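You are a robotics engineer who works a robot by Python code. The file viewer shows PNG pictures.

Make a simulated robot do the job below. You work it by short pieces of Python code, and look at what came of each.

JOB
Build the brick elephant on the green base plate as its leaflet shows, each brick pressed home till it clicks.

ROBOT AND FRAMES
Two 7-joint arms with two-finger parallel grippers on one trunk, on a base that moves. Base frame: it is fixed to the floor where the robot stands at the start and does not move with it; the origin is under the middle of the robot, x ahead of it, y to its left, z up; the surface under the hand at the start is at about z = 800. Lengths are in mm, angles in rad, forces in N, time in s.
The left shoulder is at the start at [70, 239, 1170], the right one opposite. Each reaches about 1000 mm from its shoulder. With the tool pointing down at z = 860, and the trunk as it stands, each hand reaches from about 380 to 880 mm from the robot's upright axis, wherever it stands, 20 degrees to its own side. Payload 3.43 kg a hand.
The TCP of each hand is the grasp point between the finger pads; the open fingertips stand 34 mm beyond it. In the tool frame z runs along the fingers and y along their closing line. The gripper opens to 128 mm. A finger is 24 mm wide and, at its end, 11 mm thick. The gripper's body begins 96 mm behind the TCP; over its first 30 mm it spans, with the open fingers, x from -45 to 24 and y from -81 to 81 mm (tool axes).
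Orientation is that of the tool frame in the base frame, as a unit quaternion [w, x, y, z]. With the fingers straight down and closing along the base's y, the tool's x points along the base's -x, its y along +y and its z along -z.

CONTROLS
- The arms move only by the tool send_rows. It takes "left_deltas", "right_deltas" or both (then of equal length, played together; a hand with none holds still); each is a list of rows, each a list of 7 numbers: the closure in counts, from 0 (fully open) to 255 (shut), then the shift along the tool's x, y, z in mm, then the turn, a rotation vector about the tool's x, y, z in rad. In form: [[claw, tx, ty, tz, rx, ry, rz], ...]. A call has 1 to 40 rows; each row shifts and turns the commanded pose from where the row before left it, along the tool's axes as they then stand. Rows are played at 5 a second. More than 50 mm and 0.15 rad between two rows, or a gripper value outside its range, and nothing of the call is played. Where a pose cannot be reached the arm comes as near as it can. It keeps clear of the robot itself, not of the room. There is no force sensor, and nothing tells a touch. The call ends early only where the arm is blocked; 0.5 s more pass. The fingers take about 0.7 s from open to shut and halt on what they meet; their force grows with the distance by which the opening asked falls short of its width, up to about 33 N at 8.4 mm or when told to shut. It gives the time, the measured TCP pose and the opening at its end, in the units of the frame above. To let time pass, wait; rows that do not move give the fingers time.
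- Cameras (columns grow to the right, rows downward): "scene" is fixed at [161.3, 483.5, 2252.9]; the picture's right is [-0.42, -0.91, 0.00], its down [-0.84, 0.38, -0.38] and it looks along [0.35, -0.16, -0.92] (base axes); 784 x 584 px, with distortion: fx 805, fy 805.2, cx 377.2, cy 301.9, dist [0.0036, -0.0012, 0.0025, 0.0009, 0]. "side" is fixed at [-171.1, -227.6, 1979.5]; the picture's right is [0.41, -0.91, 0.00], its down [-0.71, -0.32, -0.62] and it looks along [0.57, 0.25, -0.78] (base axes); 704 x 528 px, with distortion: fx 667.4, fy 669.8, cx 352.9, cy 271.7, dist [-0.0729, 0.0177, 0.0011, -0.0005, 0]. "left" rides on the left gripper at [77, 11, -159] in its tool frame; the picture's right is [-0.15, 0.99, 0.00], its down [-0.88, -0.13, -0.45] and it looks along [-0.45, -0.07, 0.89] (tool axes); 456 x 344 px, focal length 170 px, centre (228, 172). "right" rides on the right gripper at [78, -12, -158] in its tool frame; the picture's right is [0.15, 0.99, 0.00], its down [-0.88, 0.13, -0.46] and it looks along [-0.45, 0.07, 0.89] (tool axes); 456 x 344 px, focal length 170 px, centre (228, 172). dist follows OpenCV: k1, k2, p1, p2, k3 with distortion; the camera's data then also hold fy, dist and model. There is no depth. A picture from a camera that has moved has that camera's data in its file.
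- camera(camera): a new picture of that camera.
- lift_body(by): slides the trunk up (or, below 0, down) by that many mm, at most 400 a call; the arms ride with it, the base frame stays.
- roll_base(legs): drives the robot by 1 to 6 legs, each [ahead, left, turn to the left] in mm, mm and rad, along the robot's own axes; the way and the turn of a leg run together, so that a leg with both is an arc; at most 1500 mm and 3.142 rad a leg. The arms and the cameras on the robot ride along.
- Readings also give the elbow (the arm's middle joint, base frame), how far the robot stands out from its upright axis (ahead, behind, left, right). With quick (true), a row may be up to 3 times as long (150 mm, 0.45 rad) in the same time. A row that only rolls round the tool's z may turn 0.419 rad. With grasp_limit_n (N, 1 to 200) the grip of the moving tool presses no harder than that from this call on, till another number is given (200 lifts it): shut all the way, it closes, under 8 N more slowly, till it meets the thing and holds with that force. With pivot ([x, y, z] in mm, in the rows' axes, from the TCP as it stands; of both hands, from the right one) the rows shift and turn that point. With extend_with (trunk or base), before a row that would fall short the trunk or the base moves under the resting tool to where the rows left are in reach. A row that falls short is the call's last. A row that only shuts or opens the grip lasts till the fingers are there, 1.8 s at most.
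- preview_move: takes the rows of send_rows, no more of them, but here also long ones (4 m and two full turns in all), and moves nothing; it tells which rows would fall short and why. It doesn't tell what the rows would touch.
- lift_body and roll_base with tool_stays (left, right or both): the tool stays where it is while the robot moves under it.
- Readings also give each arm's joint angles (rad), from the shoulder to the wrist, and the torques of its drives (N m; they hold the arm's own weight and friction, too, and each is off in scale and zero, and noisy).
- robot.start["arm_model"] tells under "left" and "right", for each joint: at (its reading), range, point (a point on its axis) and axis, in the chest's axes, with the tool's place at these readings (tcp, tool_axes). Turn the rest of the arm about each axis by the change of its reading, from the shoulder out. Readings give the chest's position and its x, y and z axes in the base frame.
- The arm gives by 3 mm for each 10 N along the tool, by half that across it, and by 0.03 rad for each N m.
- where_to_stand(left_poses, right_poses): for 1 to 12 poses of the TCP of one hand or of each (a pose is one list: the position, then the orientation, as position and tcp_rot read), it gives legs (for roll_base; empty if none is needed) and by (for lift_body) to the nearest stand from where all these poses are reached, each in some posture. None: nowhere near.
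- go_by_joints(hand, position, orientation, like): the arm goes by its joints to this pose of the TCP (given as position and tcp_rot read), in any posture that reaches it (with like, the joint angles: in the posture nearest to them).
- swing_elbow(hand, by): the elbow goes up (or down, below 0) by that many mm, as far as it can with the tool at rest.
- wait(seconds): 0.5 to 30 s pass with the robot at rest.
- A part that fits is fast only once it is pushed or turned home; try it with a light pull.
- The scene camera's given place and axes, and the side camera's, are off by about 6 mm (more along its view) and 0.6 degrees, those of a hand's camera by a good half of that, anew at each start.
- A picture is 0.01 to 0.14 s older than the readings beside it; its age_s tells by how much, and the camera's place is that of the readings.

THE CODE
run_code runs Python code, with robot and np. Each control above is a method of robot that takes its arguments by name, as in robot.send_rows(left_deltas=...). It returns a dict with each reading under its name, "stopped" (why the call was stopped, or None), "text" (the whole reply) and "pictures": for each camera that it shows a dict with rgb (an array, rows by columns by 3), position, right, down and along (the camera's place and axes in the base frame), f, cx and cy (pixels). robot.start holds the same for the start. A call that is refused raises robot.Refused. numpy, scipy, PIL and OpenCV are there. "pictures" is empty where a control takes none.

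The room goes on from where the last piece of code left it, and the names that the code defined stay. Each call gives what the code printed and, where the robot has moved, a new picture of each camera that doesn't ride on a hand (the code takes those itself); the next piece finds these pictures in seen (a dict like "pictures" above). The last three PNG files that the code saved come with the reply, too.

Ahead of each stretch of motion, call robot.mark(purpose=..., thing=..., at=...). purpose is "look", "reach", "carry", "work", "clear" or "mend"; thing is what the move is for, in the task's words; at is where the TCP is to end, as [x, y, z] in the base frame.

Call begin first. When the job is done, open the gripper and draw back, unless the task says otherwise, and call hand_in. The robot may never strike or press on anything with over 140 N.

Request:
begin()

```text
The code runs in /workdir/runs/start0.
clock: 0.0
left_position: [504.0, 379.0, 1139.6]
left_tcp_rot: [0.0, 0.0, 1.0, -0.001]
left_opening: 128.2
left_joint angles: [1.761, 1.073, -1.223, 1.93, 1.855, -2.011, 0.937]
left_joint torques: [16.55, -3.27, 7.74, -3.08, 0.04, -0.05, 0.06]
left_elbow: [293.7, 602.1, 1219.9]
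right_position: [502.5, -143.6, 1128.3]
right_tcp_rot: [-0.001, -0.001, 1.0, -0.001]
right_opening: 128.0
right_joint angles: [1.726, 0.59, -1.203, 1.984, -1.255, 1.925, -1.667]
right_joint torques: [25.41, -0.27, 7.77, -4.38, 0.11, 0.08, 0.17]
right_elbow: [433.6, -453.1, 1236.6]
trunk travel left (down, up): [-650.0, 290.0]
robot x, y, heading: [0.3, 0.9, 0.001]
stands out: [560.0, 299.0, 683.0, 530.0]
chest position: [5.3, 2.2, 1169.0]
chest axes: [[1.0, 0.0, -0.0038], [0.0, 1.0, -0.0008], [0.0038, 0.0008, 1.0]]
at 0 s; pictures: scene, side
```

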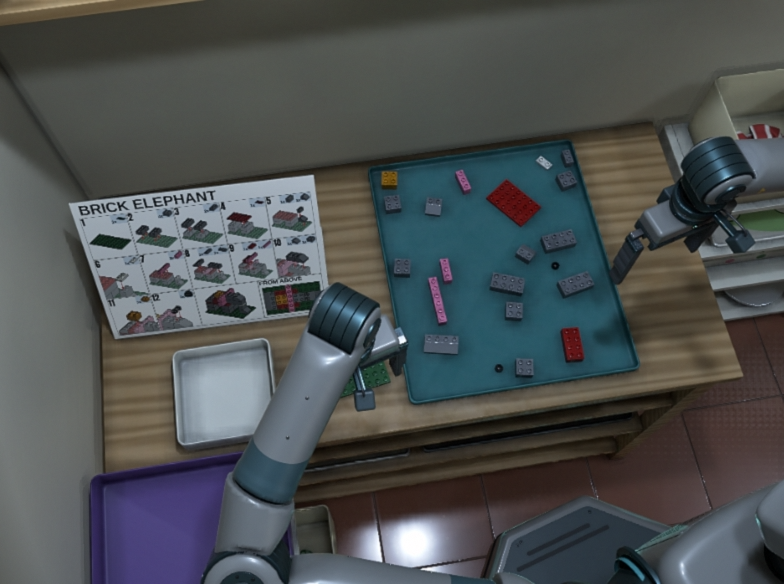

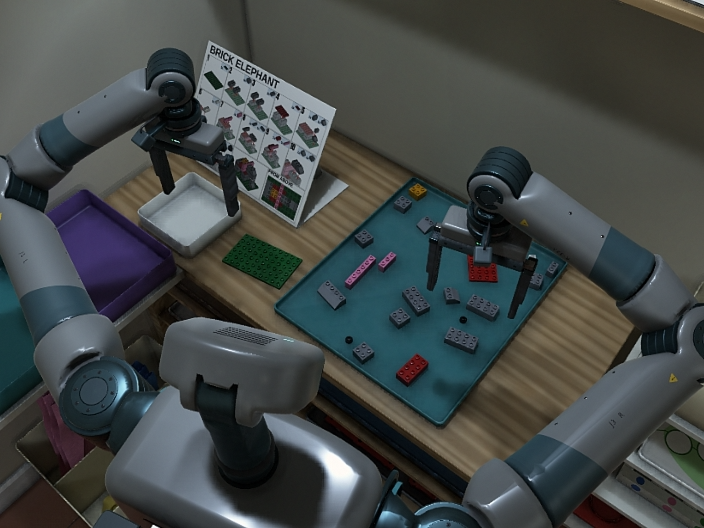

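```python
from PIL import Image
import cv2, json
print(robot.start.keys())
print({k:v for k,v in robot.start.items() if k not in('pictures','text')})
P={}
for c in ['scene','side','left','right']:
    r=robot.camera(camera=c)
    p=r['pictures'][c]; P[c]=p
    print(c,{k:v for k,v in p.items() if k!='rgb'})
    Image.fromarray(p['rgb']).save(f's_{c}.png')
def up(img,box,s,name):
    x0,y0,x1,y1=box
    im=cv2.resize(img[y0:y1,x0:x1],None,fx=s,fy=s,interpolation=cv2.INTER_CUBIC)
    Image.fromarray(im).save(name)
up(P['scene']['rgb'],(60,165,340,345),5,'a.png')
up(P['left']['rgb'],(0,0,456,344),3,'b.png')
up(P['right']['rgb'],(0,0,456,344),3,'c.png')
```

```text
dict_keys(['stopped', 'text', 'clock', 'left_position', 'left_tcp_rot', 'left_opening', 'left_joint angles', 'left_joint torques', 'left_elbow', 'right_position', 'right_tcp_rot', 'right_opening', 'right_joint angles', 'right_joint torques', 'right_elbow', 'trunk travel left (down, up)', 'robot x, y, heading', 'stands out', 'chest position', 'chest axes', 'pictures', 'arm_model'])
{'stopped': None, 'clock': 0.0, 'left_position': [504.0, 379.0, 1139.6], 'left_tcp_rot': [0.0, 0.0, 1.0, -0.001], 'left_opening': 128.2, 'left_joint angles': [1.761, 1.073, -1.223, 1.93, 1.855, -2.011, 0.937], 'left_joint torques': [16.55, -3.27, 7.74, -3.08, 0.04, -0.05, 0.06], 'left_elbow': [293.7, 602.1, 1219.9], 'right_position': [502.5, -143.6, 1128.3], 'right_tcp_rot': [-0.001, -0.001, 1.0, -0.001], 'right_opening': 128.0, 'right_joint angles': [1.726, 0.59, -1.203, 1.984, -1.255, 1.925, -1.667], 'right_joint torques': [25.41, -0.27, 7.77, -4.38, 0.11, 0.08, 0.17], 'right_elbow': [433.6, -453.1, 1236.6], 'trunk travel left (down, up)': [-650.0, 290.0], 'robot x, y, heading': [0.3, 0.9, 0.001], 'stands out': [560.0, 299.0, 683.0, 530.0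], 'chest position': [5.3, 2.2, 1169.0], 'chest axes': [[1.0, 0.0, -0.0038], [0.0, 1.0, -0.0008], [0.0038, 0.0008, 1.0]], 'arm_model': {'left': {'at': [1.76034, 1.07355, -1.22295, 1.92964, 1.85563, -2.01079, 0.93672], 'range': [[-1.15192, 2.96706], [-0.40143, 2.56563], [-2.56563, 2.56563], [0.03491, 2.51327], [-2.86234, 2.86234], [-2.00713, 2.00713], [-3.00197, 3.00197]], 'point': [[65.5, 162.3, 0.8], [65.5, 238.4, 0.8], [125.7, 351.4, 12.7], [290.4, 600.3, 56.5], [370.7, 543.5, 111.2], [492.8, 376.6, 209.4], [493.2, 376.7, 154.4]], 'axis': [[0.0, -1.0, -0.0008], [-0.1921, -0.0008, 0.9814], [-0.4682, -0.8788, -0.0924], [0.4746, -0.1619, -0.8652], [-0.5335, 0.7289, -0.429], [-0.8053, -0.5929, -0.006], [-0.0068, -0.0008, 1.0]], 'slides': [False, False, False, False, False, False, False], 'tcp': [494.4, 376.8, -26.6], 'tool_axes': [[-1.0, -0.0007, -0.0068], [-0.0007, 1.0, 0.0008], [0.0068, 0.0008, -1.0]]}, 'right': {'at': [1.72631, 0.59062, -1.20236, 1.98496, -1.25559, 1.92562, -1.66627], 'range': [[-1.15192, 2.96706], [-0.40143, 2.56563], [-2.56563, 2.56563], [0.03491, 2.51327], [-2.86234, 2.86234], [-2.00713, 2.00713], [-3.00197, 3.00197]], 'point': [[65.5, -164.3, 0.5], [65.5, -240.4, 0.4], [170.9, -312.0, 17.3], [431.7, -453.8, 71.0], [471.6, -359.8, 118.3], [491.5, -146.2, 198.1], [491.9, -146.1, 143.1]], 'axis': [[0.0, -1.0, -0.0008], [0.1588, 0.0008, -0.9873], [0.82, -0.557, 0.1314], [-0.3462, -0.2999, 0.8889], [0.0873, 0.9331, 0.3488], [-0.9954, 0.0955, -0.0066], [0.0067, 0.0008, -1.0]], 'slides': [False, False, False, False, False, False, False], 'tcp': [493.1, -146.0, -37.9], 'tool_axes': [[-1.0, 0.0002, -0.0067], [0.0002, 1.0, 0.0008], [0.0067, 0.0008, -1.0]]}}}
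scene {'position': array([ 161.3,  483.5, 2252.9]), 'right': array([-0.4169, -0.909 ,  0.    ]), 'down': array([-0.8394,  0.3849, -0.3837]), 'along': array([ 0.3488, -0.16  , -0.9234]), 'f': 805.0, 'cx': 377.2, 'cy': 301.9, 'fy': 805.2, 'dist': array([ 0.0036, -0.0012,  0.0025,  0.0009,  0.    ]), 'model': 'radial', 'age_s': 0.033}
side {'position': array([-171.1, -227.6, 1979.5]), 'right': array([ 0.4076, -0.9132,  0.    ]), 'down': array([-0.7133, -0.3184, -0.6244]), 'along': array([ 0.5702,  0.2545, -0.7811]), 'f': 667.4, 'cx': 352.9, 'cy': 271.7, 'fy': 669.8, 'dist': array([-0.0729,  0.0177,  0.0011, -0.0005,  0.    ]), 'model': 'radial', 'age_s': 0.023}
left {'position': array([ 426.3,  388.6, 1294.8]), 'right': array([ 0.1458,  0.9893, -0.0026]), 'down': array([ 0.8812, -0.1286,  0.4548]), 'along': array([ 0.4496, -0.0685, -0.8906]), 'f': 169.8, 'cx': 228.0, 'cy': 172.0, 'age_s': 0.047}
right {'position': array([ 424.5, -157.4, 1287.6]), 'right': array([-0.1447,  0.9895, -0.0018]), 'down': array([0.881 , 0.1297, 0.455 ]), 'along': array([ 0.4505,  0.0642, -0.8904]), 'f': 169.8, 'cx': 228.0, 'cy': 172.0, 'age_s': 0.038}
at 0 s; pictures: a.png, b.png, c.png
```

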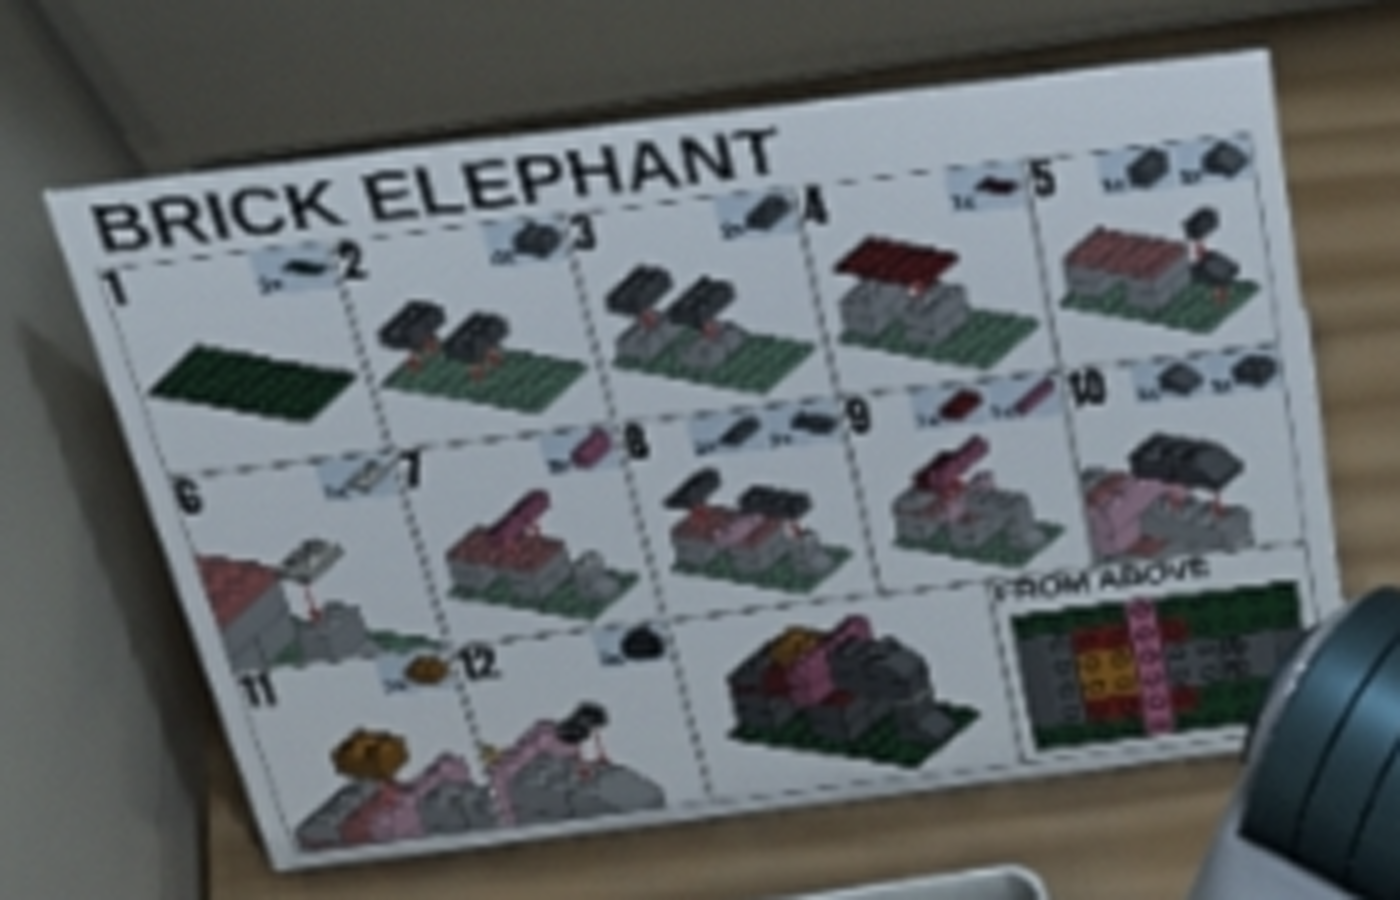

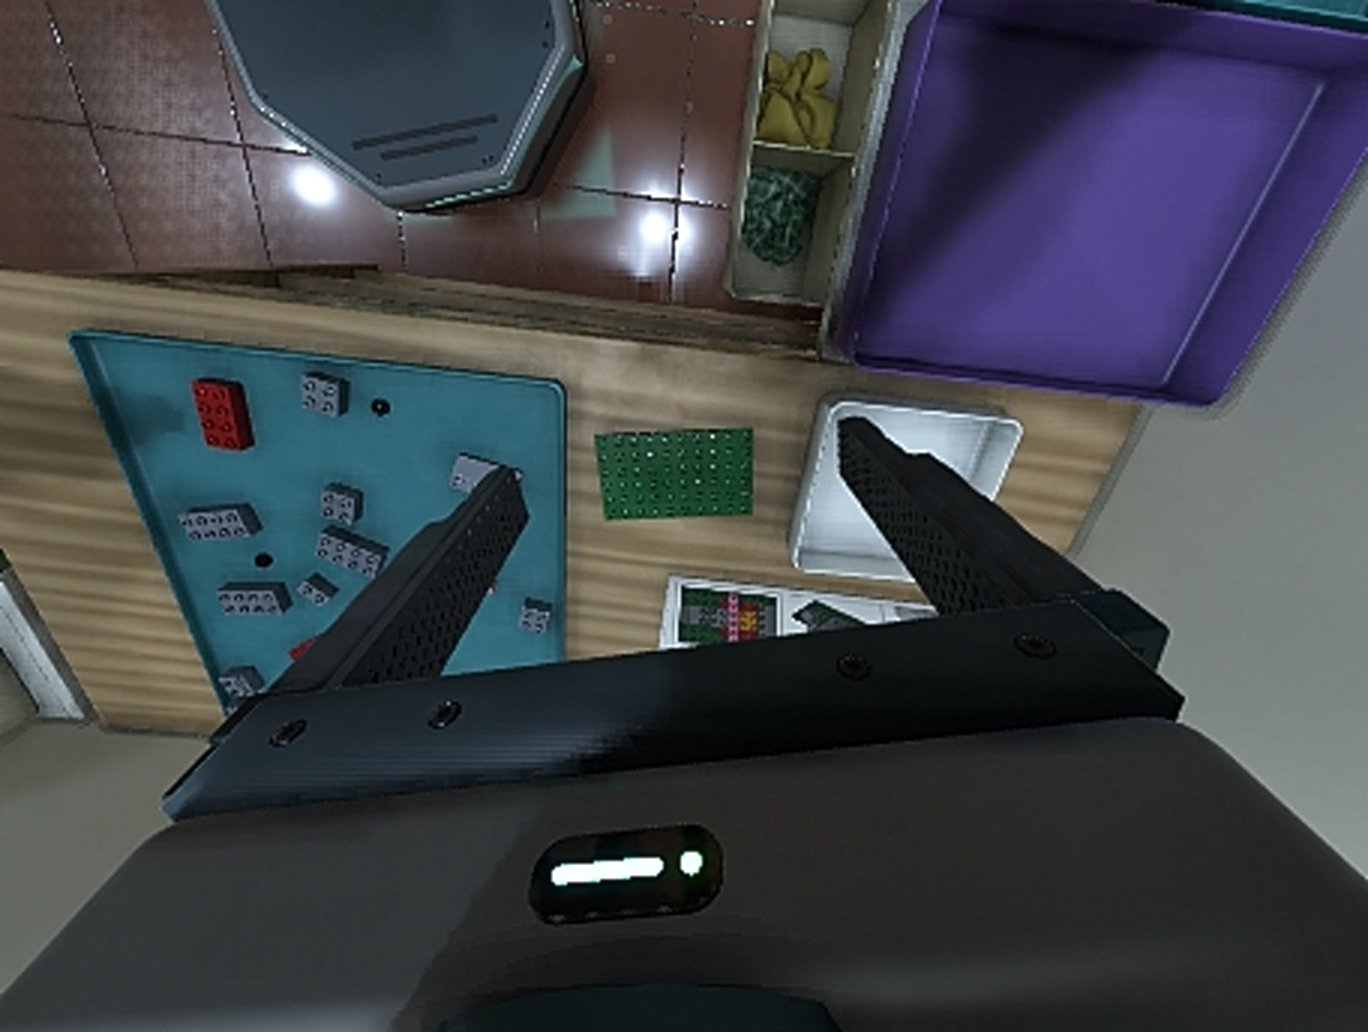

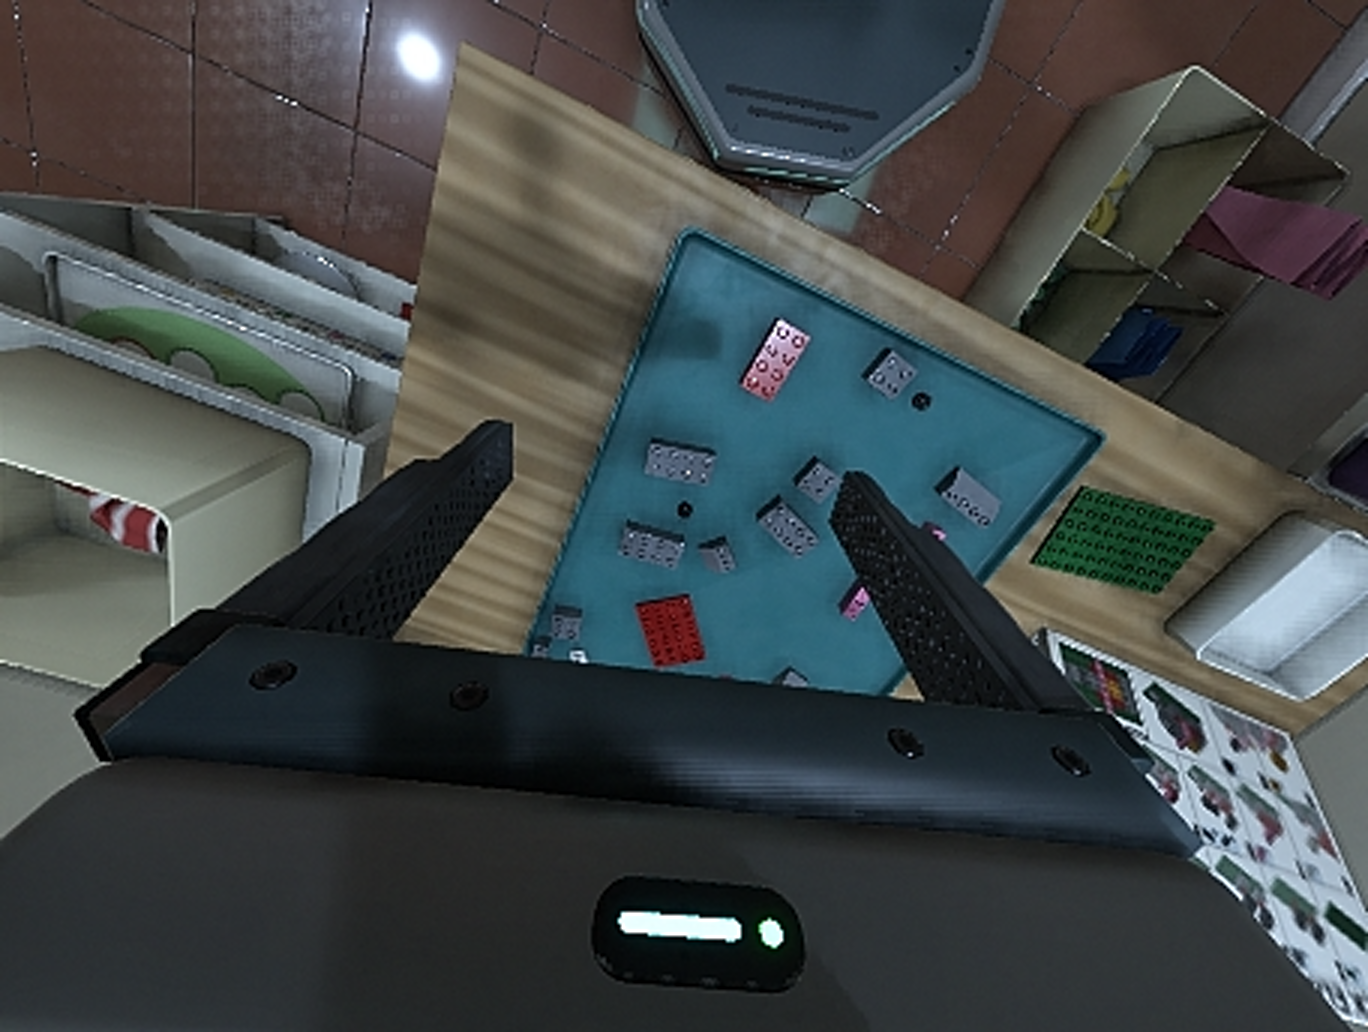

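```python
import time
up(P['scene']['rgb'],(360,130,650,410),5,'a.png')
up(P['side']['rgb'],(180,30,360,240),6,'b.png')
up(P['side']['rgb'],(210,170,580,440),4,'c.png')
def ray(p,uv):
    uv=np.atleast_2d(np.array(uv,float))
    K=np.array([[p['f'],0,p['cx']],[0,p.get('fy',p['f']),p['cy']],[0,0,1]])
    if 'dist' in p and p['dist'] is not None:
        n=cv2.undistortPoints(uv.reshape(-1,1,2),K,np.array(p['dist'])).reshape(-1,2)
    else:
        n=(uv-[p['cx'],p['cy']])/p['f']
    d=n[:,:1]*p['right']+n[:,1:]*p['down']+p['along']
    return d/np.linalg.norm(d,axis=1,keepdims=True)
def onz(p,uv,z):
    d=ray(p,uv); o=np.array(p['position'])
    return o+d*((z-o[2])/d[:,2:3])
def proj(p,X):
    X=np.atleast_2d(np.array(X,float))-p['position']
    R=np.array([p['right'],p['down'],p['along']])
    c=X@R.T
    n=c[:,:2]/c[:,2:3]
    if 'dist' in p and p['dist'] is not None:
        k1,k2,p1,p2,k3=p['dist']; x,y=n.T; r2=x*x+y*y
        f=1+k1*r2+k2*r2**2+k3*r2**3
        n=np.c_[x*f+2*p1*x*y+p2*(r2+2*x*x), y*f+p1*(r2+2*y*y)+2*p2*x*y]
    return n*[p['f'],p.get('fy',p['f'])]+[p['cx'],p['cy']]
def tri(obs):
    A=np.zeros((3,3));b=np.zeros(3)
    for p,uv in obs:
        d=ray(p,uv)[0];M=np.eye(3)-np.outer(d,d);A+=M;b+=M@p['position']
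    X=np.linalg.solve(A,b)
    return X,[np.round(proj(p,X)[0]-uv,1) for p,uv in obs]
print('leaflet TL',tri([(P['scene'],(69,203)),(P['side'],(208,41))]))
print('leaflet TR',tri([(P['scene'],(314,175)),(P['side'],(336,108))]))
print('leaflet BL',onz(P['scene'],(115,339),800))
print('leaflet BR',onz(P['side'],(297,227),800))
print('plate',onz(P['side'],[(222,260),(247,233),(303,260),(279,289)],805))
print('tray',onz(P['side'],[(276,309),(415,178),(441,426)],810),onz(P['scene'],[(412,403),(369,169),(638,368),(575,141)],810))
```

```text
leaflet TL (array([ 979.15548977,  669.28217445, 1087.81456232]), [array([ 0.3, -2.3]), array([-1.2,  1. ])])
leaflet TR (array([ 860.53794882,  278.05490922, 1090.86411849]), [array([ 0.8, -4.2]), array([-2.5,  2.2])])
leaflet BL [[850.21909177 720.95344954 800.        ]]
leaflet BR [[760.02395459 334.4421338  800.        ]]
plate [[595.3526427  442.90371689 805.        ]
 [690.88722657 431.64848162 805.        ]
 [670.95677587 273.14786232 805.        ]
 [575.24612825 284.29189592 805.        ]]
tray [[ 521.87044896  262.72584946  810.        ]
 [1023.2941364   133.22151578  810.        ]
 [ 409.15625499 -152.19554622  810.        ]] [[ 496.24318777  259.26878876  810.        ]
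 [ 986.38448561  123.92470721  810.        ]
 [ 381.01481916 -155.09636495  810.        ]
 [ 867.49748894 -301.07357127  810.        ]]
at 0 s; pictures: a.png, b.png, c.png
```

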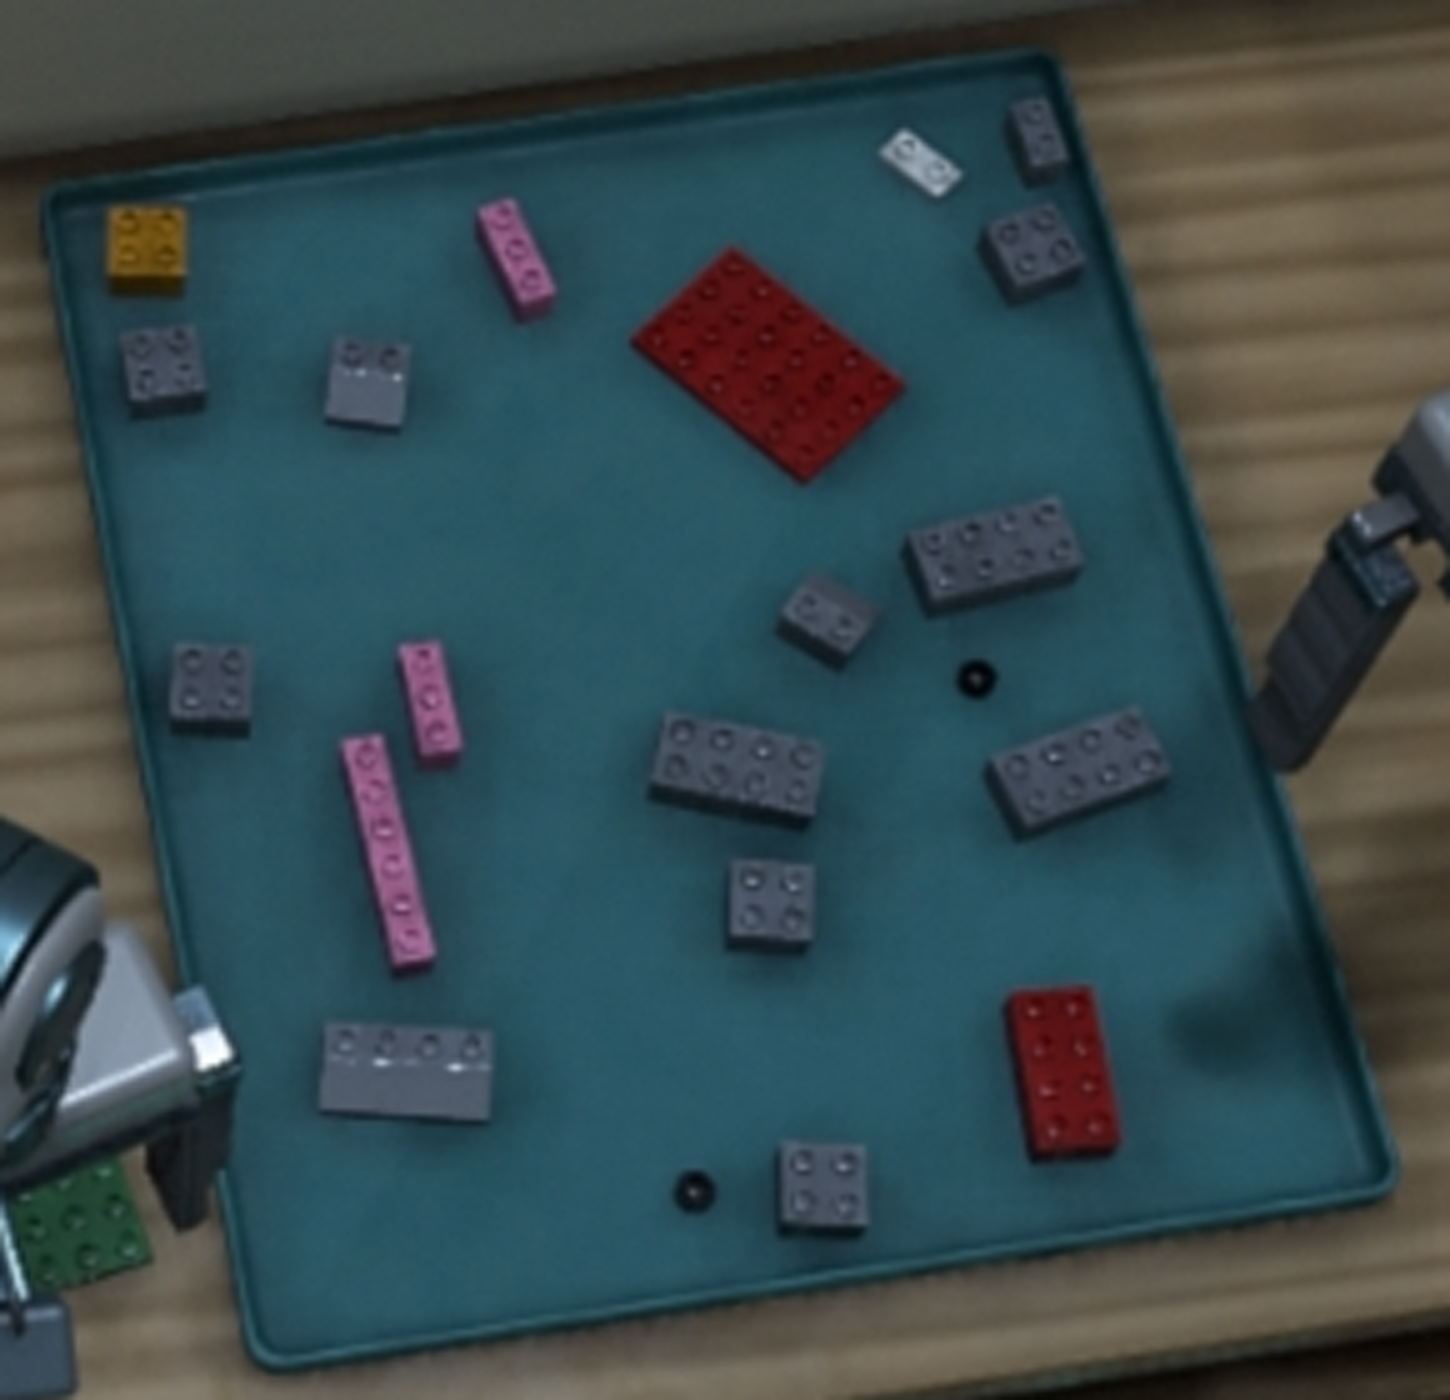

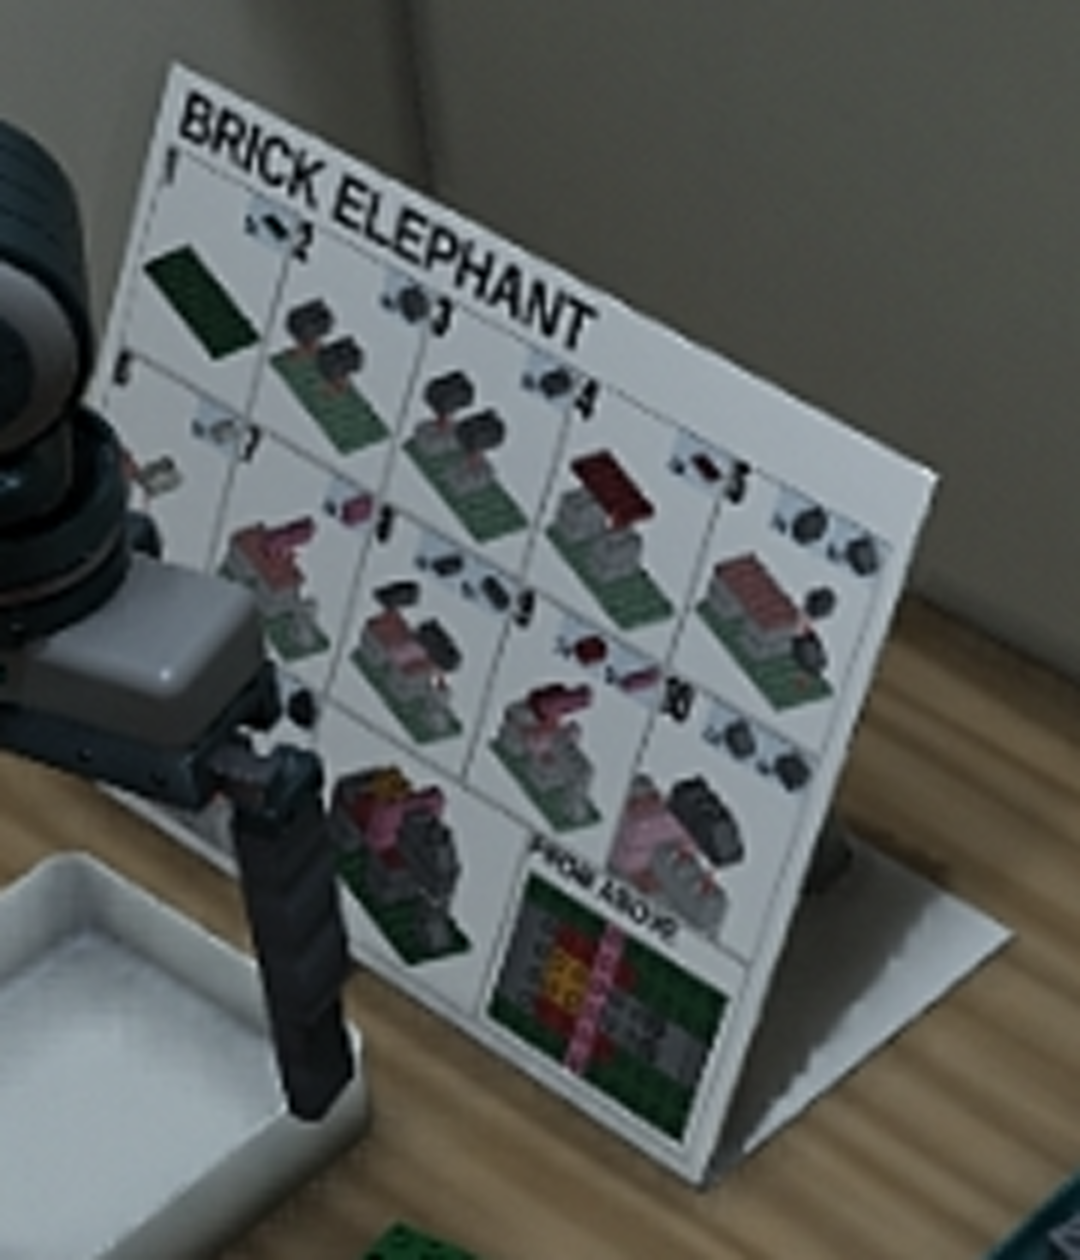

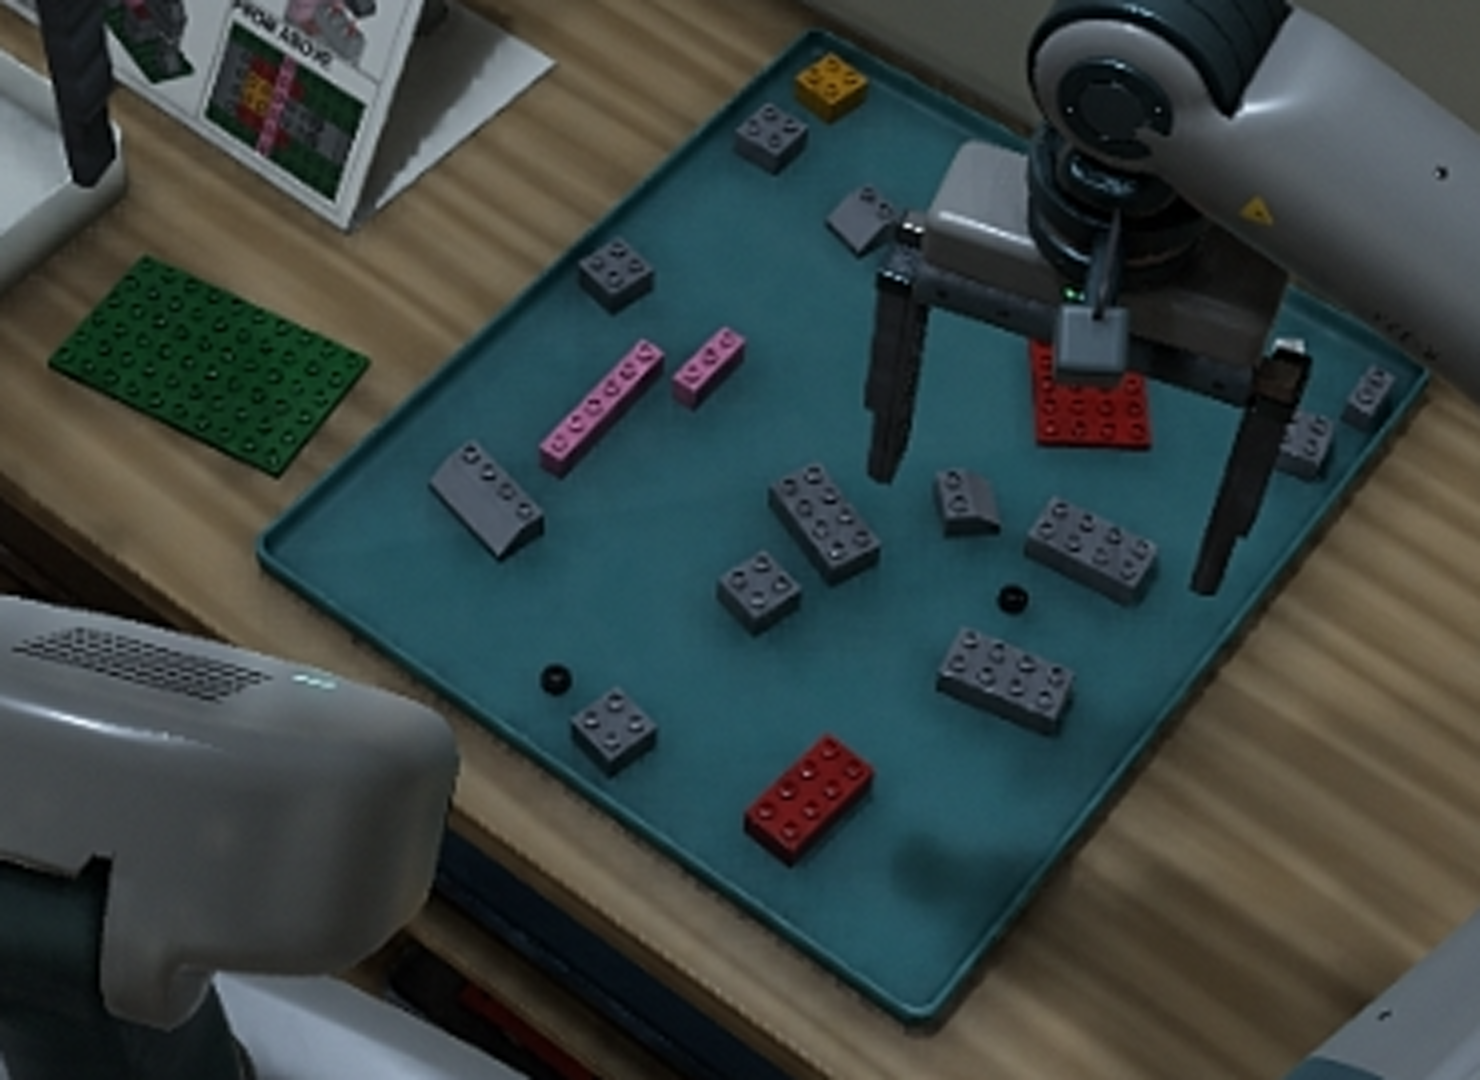

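```python
S=4
W,H=420*S,297*S
src=np.float32([(68.7,202.5),(313.5,174.2),(330.0,313.5),(115.0,338.6)])
M=cv2.getPerspectiveTransform(src,np.float32([(0,0),(W,0),(W,H),(0,H)]))
ims=[robot.camera(camera='scene')['pictures']['scene']['rgb'].astype(np.float32) for i in range(6)]
print([float(np.abs(ims[0]-i).mean()) for i in ims])
avg=np.mean(ims,0)
SC0=avg.copy()
ims=[robot.camera(camera='side')['pictures']['side']['rgb'].astype(np.float32) for i in range(6)]
print([float(np.abs(ims[0]-i).mean()) for i in ims])
SD0=np.mean(ims,0)
L=cv2.warpPerspective(avg,M,(W,H),flags=cv2.INTER_LANCZOS4)
L=L+1.0*(L-cv2.GaussianBlur(L,(0,0),6))
L=(np.clip(L/200,0,1)**0.7*255).astype(np.uint8)
Image.fromarray(L).save('a.png')
Image.fromarray(cv2.resize(L[100:520],None,fx=1.2,fy=1.2)).save('b.png')
Image.fromarray(cv2.resize(L[820:,650:],None,fx=2,fy=2)).save('c.png')
```

```text
[0.0, 0.8001576662063599, 0.7997616529464722, 0.7999007105827332, 0.799696147441864, 0.7992585897445679]
[0.0, 0.7996450662612915, 0.7985366582870483, 0.7986443042755127, 0.7992836833000183, 0.7983438968658447]
at 0 s; pictures: a.png
```

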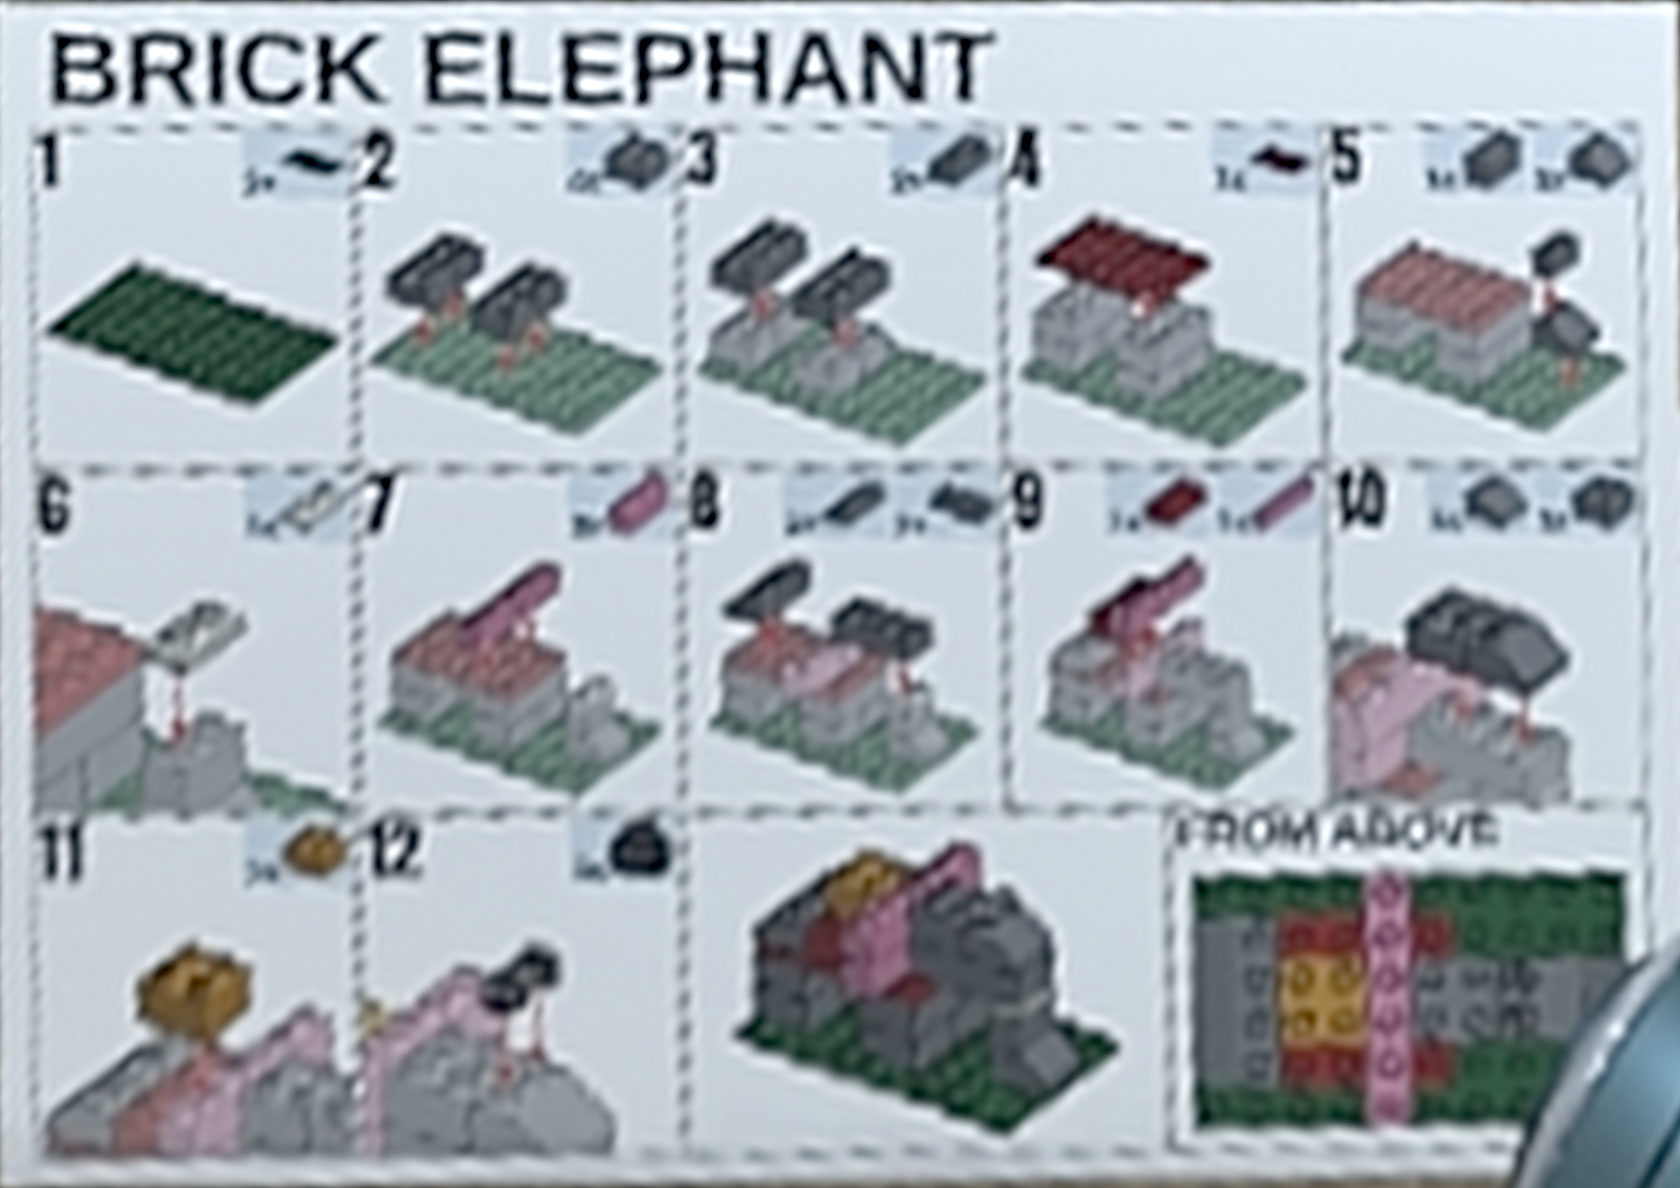

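```python
Image.fromarray(cv2.resize(L[800:1170,690:1680],None,fx=1.6,fy=1.6,interpolation=cv2.INTER_CUBIC)).save('d.png')
Image.fromarray(cv2.resize(L[120:480,340:1010],None,fx=2,fy=2,interpolation=cv2.INTER_CUBIC)).save('e.png')
import os; print(os.cpu_count())
import importlib
for m in ['numba','mujoco','torch','skimage','matplotlib','trimesh']:
    print(m, importlib.util.find_spec(m) is not None)
```

```text
2
numba False
mujoco True
torch False
skimage False
matplotlib False
trimesh False
at 0 s; pictures: d.png, e.png
```

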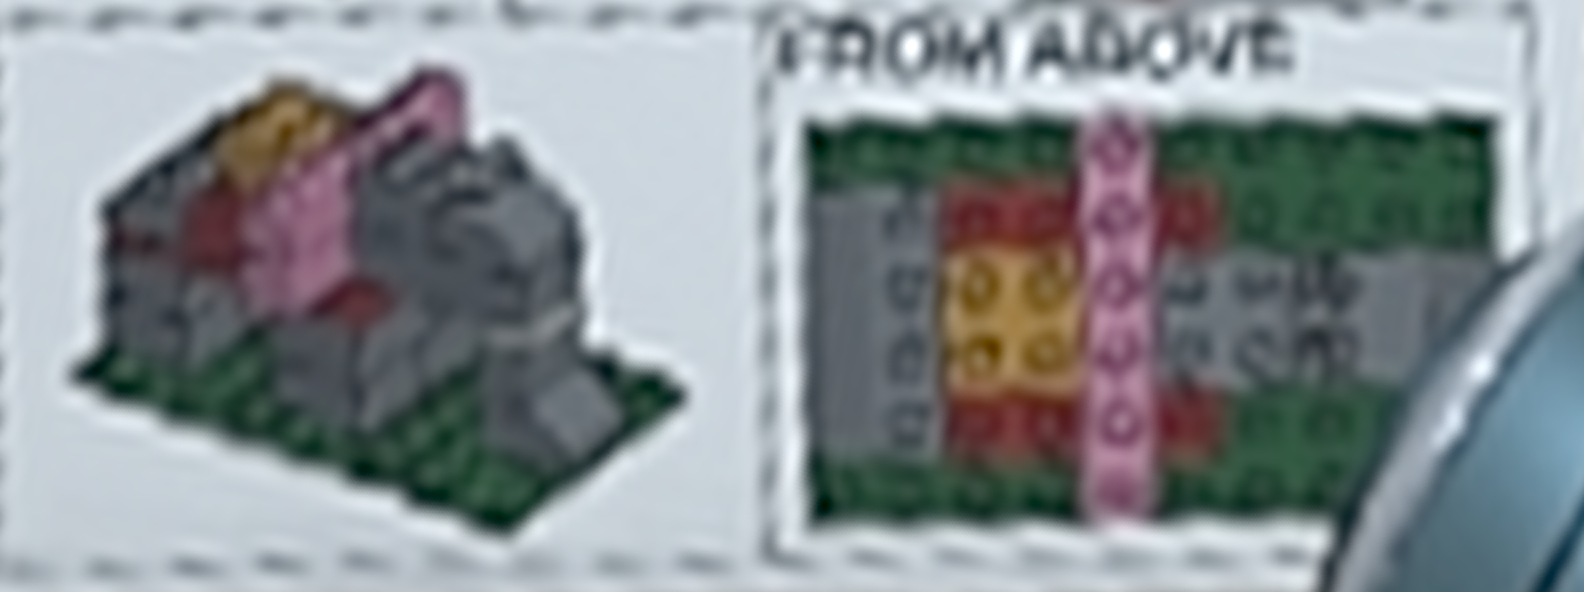

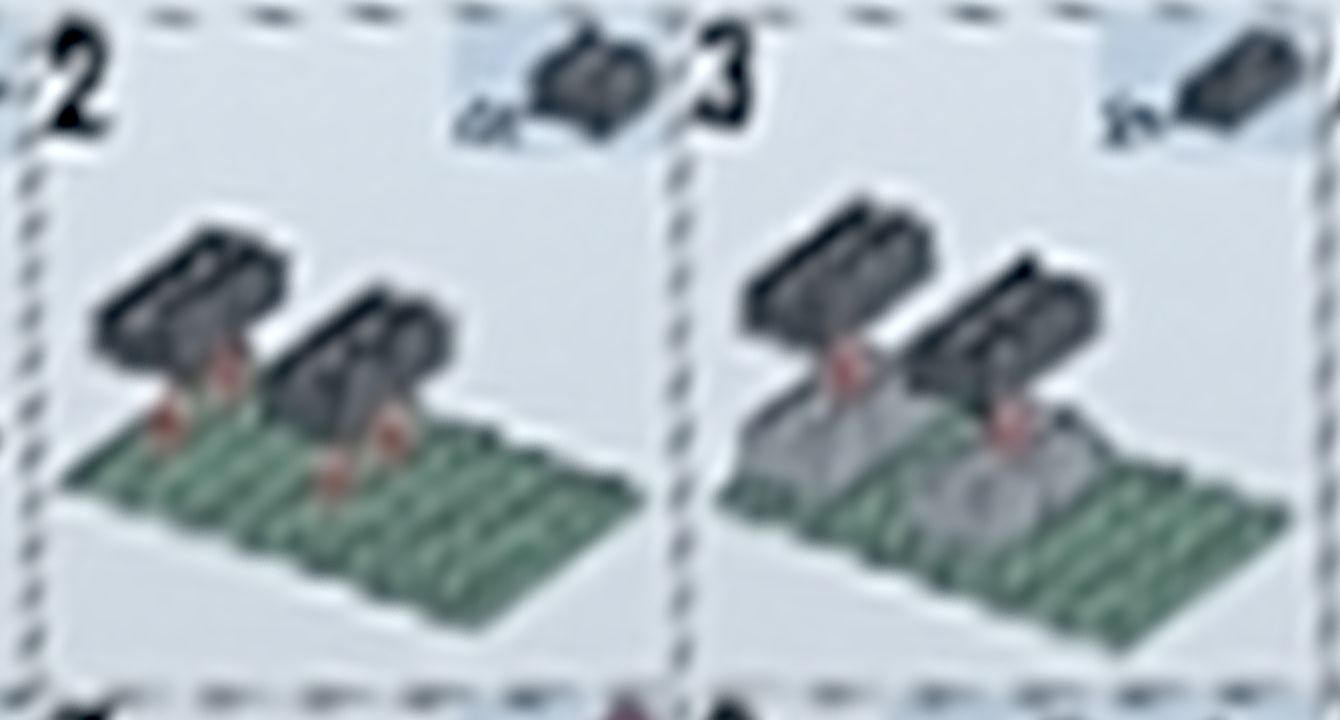

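```python
from scipy.spatial.transform import Rotation as Rot
from scipy.optimize import least_squares
PT=16.0; HB=19.2; HP=6.4; SR=4.8; SH=3.4; GAP=0.2
# part: local origin at bottom centre; x along nx, y along ny; slope falls to +x
def mkpart(nx,ny,h,kind='box'):
    a=nx*PT/2-GAP; b=ny*PT/2-GAP
    d=dict(nx=nx,ny=ny,h=h,kind=kind,a=a,b=b)
    pl=[([1,0,0],a),([-1,0,0],a),([0,1,0],b),([0,-1,0],b),([0,0,1],h),([0,0,-1],0)]
    st=[((i-(nx-1)/2)*PT,(j-(ny-1)/2)*PT) for i in range(nx) for j in range(ny)]
    if kind=='slope':
        lip=3.4
        n=np.array([h-lip,0,a]);n=n/np.linalg.norm(n)
        pl.append((list(n),n@[0,0,h])); st=[s for s in st if s[0]<0]; d['lip']=lip
    d['planes']=(np.array([p[0] for p in pl],float),np.array([p[1] for p in pl],float))
    d['studs']=st
    return d
def cast(part,o,D):
    # o,D local (N,3); returns t, normal, face id
    N=len(D); T=np.full(N,np.inf); NN=np.zeros((N,3)); F=np.zeros(N,int)
    o=np.broadcast_to(o,D.shape)
    cyl=[(x,y,SR,part['h'],part['h']+SH) for x,y in part['studs']]
    if part['kind']=='round': cyl.append((0,0,part['a'],0,part['h']))
    else:
        n,c=part['planes']; den=D@n.T; num=c-o@n.T
        with np.errstate(all='ignore'): t=num/den
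        te=np.where(den<0,t,-np.inf); tx=np.where(den>0,t,np.inf)
        k=te.argmax(1); t0=te.max(1); hit=(t0<tx.min(1))&(t0>0)
        T[hit]=t0[hit]; NN[hit]=n[k[hit]]; F[hit]=k[hit]+1
    A=D[:,0]**2+D[:,1]**2+1e-12
    for i,(x,y,r,z0,z1) in enumerate(cyl):
        px=o[:,0]-x;py=o[:,1]-y
        B=px*D[:,0]+py*D[:,1]; disc=B*B-A*(px*px+py*py-r*r)
        idx=np.nonzero(disc>0)[0]
        if not len(idx): continue
        s=np.sqrt(disc[idx]); ta=(-B[idx]-s)/A[idx]; tb=(-B[idx]+s)/A[idx]
        t1=(z1-o[idx,2])/D[idx,2]; t2=(z0-o[idx,2])/D[idx,2]
        tz0=np.minimum(t1,t2); tz1=np.maximum(t1,t2)
        t0=np.maximum(ta,tz0); ok=(t0<np.minimum(tb,tz1))&(t0<T[idx])&(t0>0)
        j=idx[ok]; t0=t0[ok]; cap=(tz0>ta)[ok]
        T[j]=t0; nn=np.c_[(px[j]+t0*D[j,0])/r,(py[j]+t0*D[j,1])/r,0*t0]; nn[cap]=[0,0,1]
        NN[j]=nn; F[j]=10+2*i+cap
    return T,NN,F
def Rz(a): return Rot.from_rotvec([0,0,a]).as_matrix()
GREY=(130,132,140);RED=(170,30,25);PINK=(235,130,190);GRN=(30,110,50)
# name, part, centre u,v (studs), level (plates), yaw, colour, step
MODEL=[('base',mkpart(10,6,HP),5,3,-1,0,GRN,1),
('legA',mkpart(2,2,HB),1,2,0,0,GREY,2),('legB',mkpart(2,2,HB),1,4,0,0,GREY,2),
('legC',mkpart(2,2,HB),5,2,0,0,GREY,2),('legD',mkpart(2,2,HB),5,4,0,0,GREY,2),
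('hipR',mkpart(2,4,HB),1,3,3,0,GREY,3),('hipF',mkpart(2,4,HB),5,3,3,0,GREY,3),
('redpl',mkpart(6,4,HP),3,3,6,0,RED,4),
('trunk0',mkpart(2,2,HB,'slope'),9,3,0,0,GREY,5),('trunk1',mkpart(1,2,HB),8.5,3,3,0,GREY,5),
('white',mkpart(1,2,HP),8.5,3,6,0,(240,240,235),6),
('earA',mkpart(1,3,HB),4.5,1.5,7,0,PINK,7),('earB',mkpart(1,3,HB),4.5,4.5,7,0,PINK,7),
('rump',mkpart(2,4,HB,'slope'),1,3,7,np.pi,GREY,8),('head0',mkpart(4,2,HB),7,3,7,0,GREY,8),
('redbr',mkpart(2,4,HB),3,3,7,0,RED,9),('ear6',mkpart(1,6,HB),4.5,3,10,0,PINK,9),
('head1',mkpart(2,2,HB),6,3,10,0,GREY,10),('head2',mkpart(2,2,HB,'slope'),8,3,10,0,GREY,10),
('orange',mkpart(2,2,HB),3,3,10,0,(220,160,30),11),
('eyeA',mkpart(1,1,HP,'round'),7.5,2.5,13,0,(35,35,38),12),('eyeB',mkpart(1,1,HP,'round'),7.5,3.5,13,0,(35,35,38),12)]
def ortho(step,org,scale,size,az=np.radians(35.5),el=np.radians(32),lift=0):
    r=np.array([np.cos(az),np.sin(az),0]); f=np.array([-np.sin(az)*np.cos(el),np.cos(az)*np.cos(el),-np.sin(el)]); dn=np.cross(f,r)
    xx,yy=np.meshgrid(np.arange(size[0]),np.arange(size[1]))
    o=((xx.ravel()-org[0])[:,None]*r+(yy.ravel()-org[1])[:,None]*dn)/scale-1000*f
    D=np.broadcast_to(f,o.shape)
    T=np.full(len(o),np.inf);C=np.full((len(o),3),220.);ID=np.zeros(len(o),int)
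    for k,(nm,pt,u,v,lv,yw,col,st) in enumerate(MODEL):
        if st>step: continue
        R=Rz(yw);c=np.array([u*PT,v*PT,lv*HP+(lift if st==step else 0)])
        t,n,F=cast(pt,(o-c)@R,D@R); m=t<T
        T[m]=t[m]; sh=0.55+0.45*np.clip((n[m]@R.T)@[0.45,-0.2,0.87],0,1)
        cc=np.array(col,float) if (st==step or lift==0) else np.array(col)*0.55+110
        C[m]=sh[:,None]*cc; ID[m]=k*1000+F[m]
    ID=ID.reshape(size[1],size[0]);C=C.reshape(size[1],size[0],3)
    e=(ID!=np.roll(ID,1,0))|(ID!=np.roll(ID,1,1)); C[e]*=0.7
    return C.astype(np.uint8)
rows=[]
def cmp(step,box,left,right,lift=0):
    x0,y0,x1,y1=box; a=cv2.resize(L[y0:y1,x0:x1],None,fx=1.25,fy=1.25)
    sc=(right-left[0])/(160*np.cos(np.radians(35.5))+96*np.sin(np.radians(35.5)))*1.25
    b=ortho(step,((left[0]-x0)*1.25,(left[1]-y0)*1.25),sc,(a.shape[1],a.shape[0]),lift=lift)
    return np.vstack([a,b])
A=[cmp(12,(720,815,1140,1155),(731,1030),1120),cmp(2,(355,130,680,470),(371,358),662,42),cmp(5,(1325,130,1650,470),(1341,354),1626,42)]
Image.fromarray(np.hstack(A)).save('f.png')
A=[cmp(7,(355,470,680,810),(377,719),660,42),cmp(8,(680,470,1005,810),(706,718),979,42),cmp(9,(1000,470,1325,810),(1036,720),1296,42)]
Image.fromarray(np.hstack(A)).save('g.png')
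```

```text
at 0 s; pictures: f.png, g.png
```

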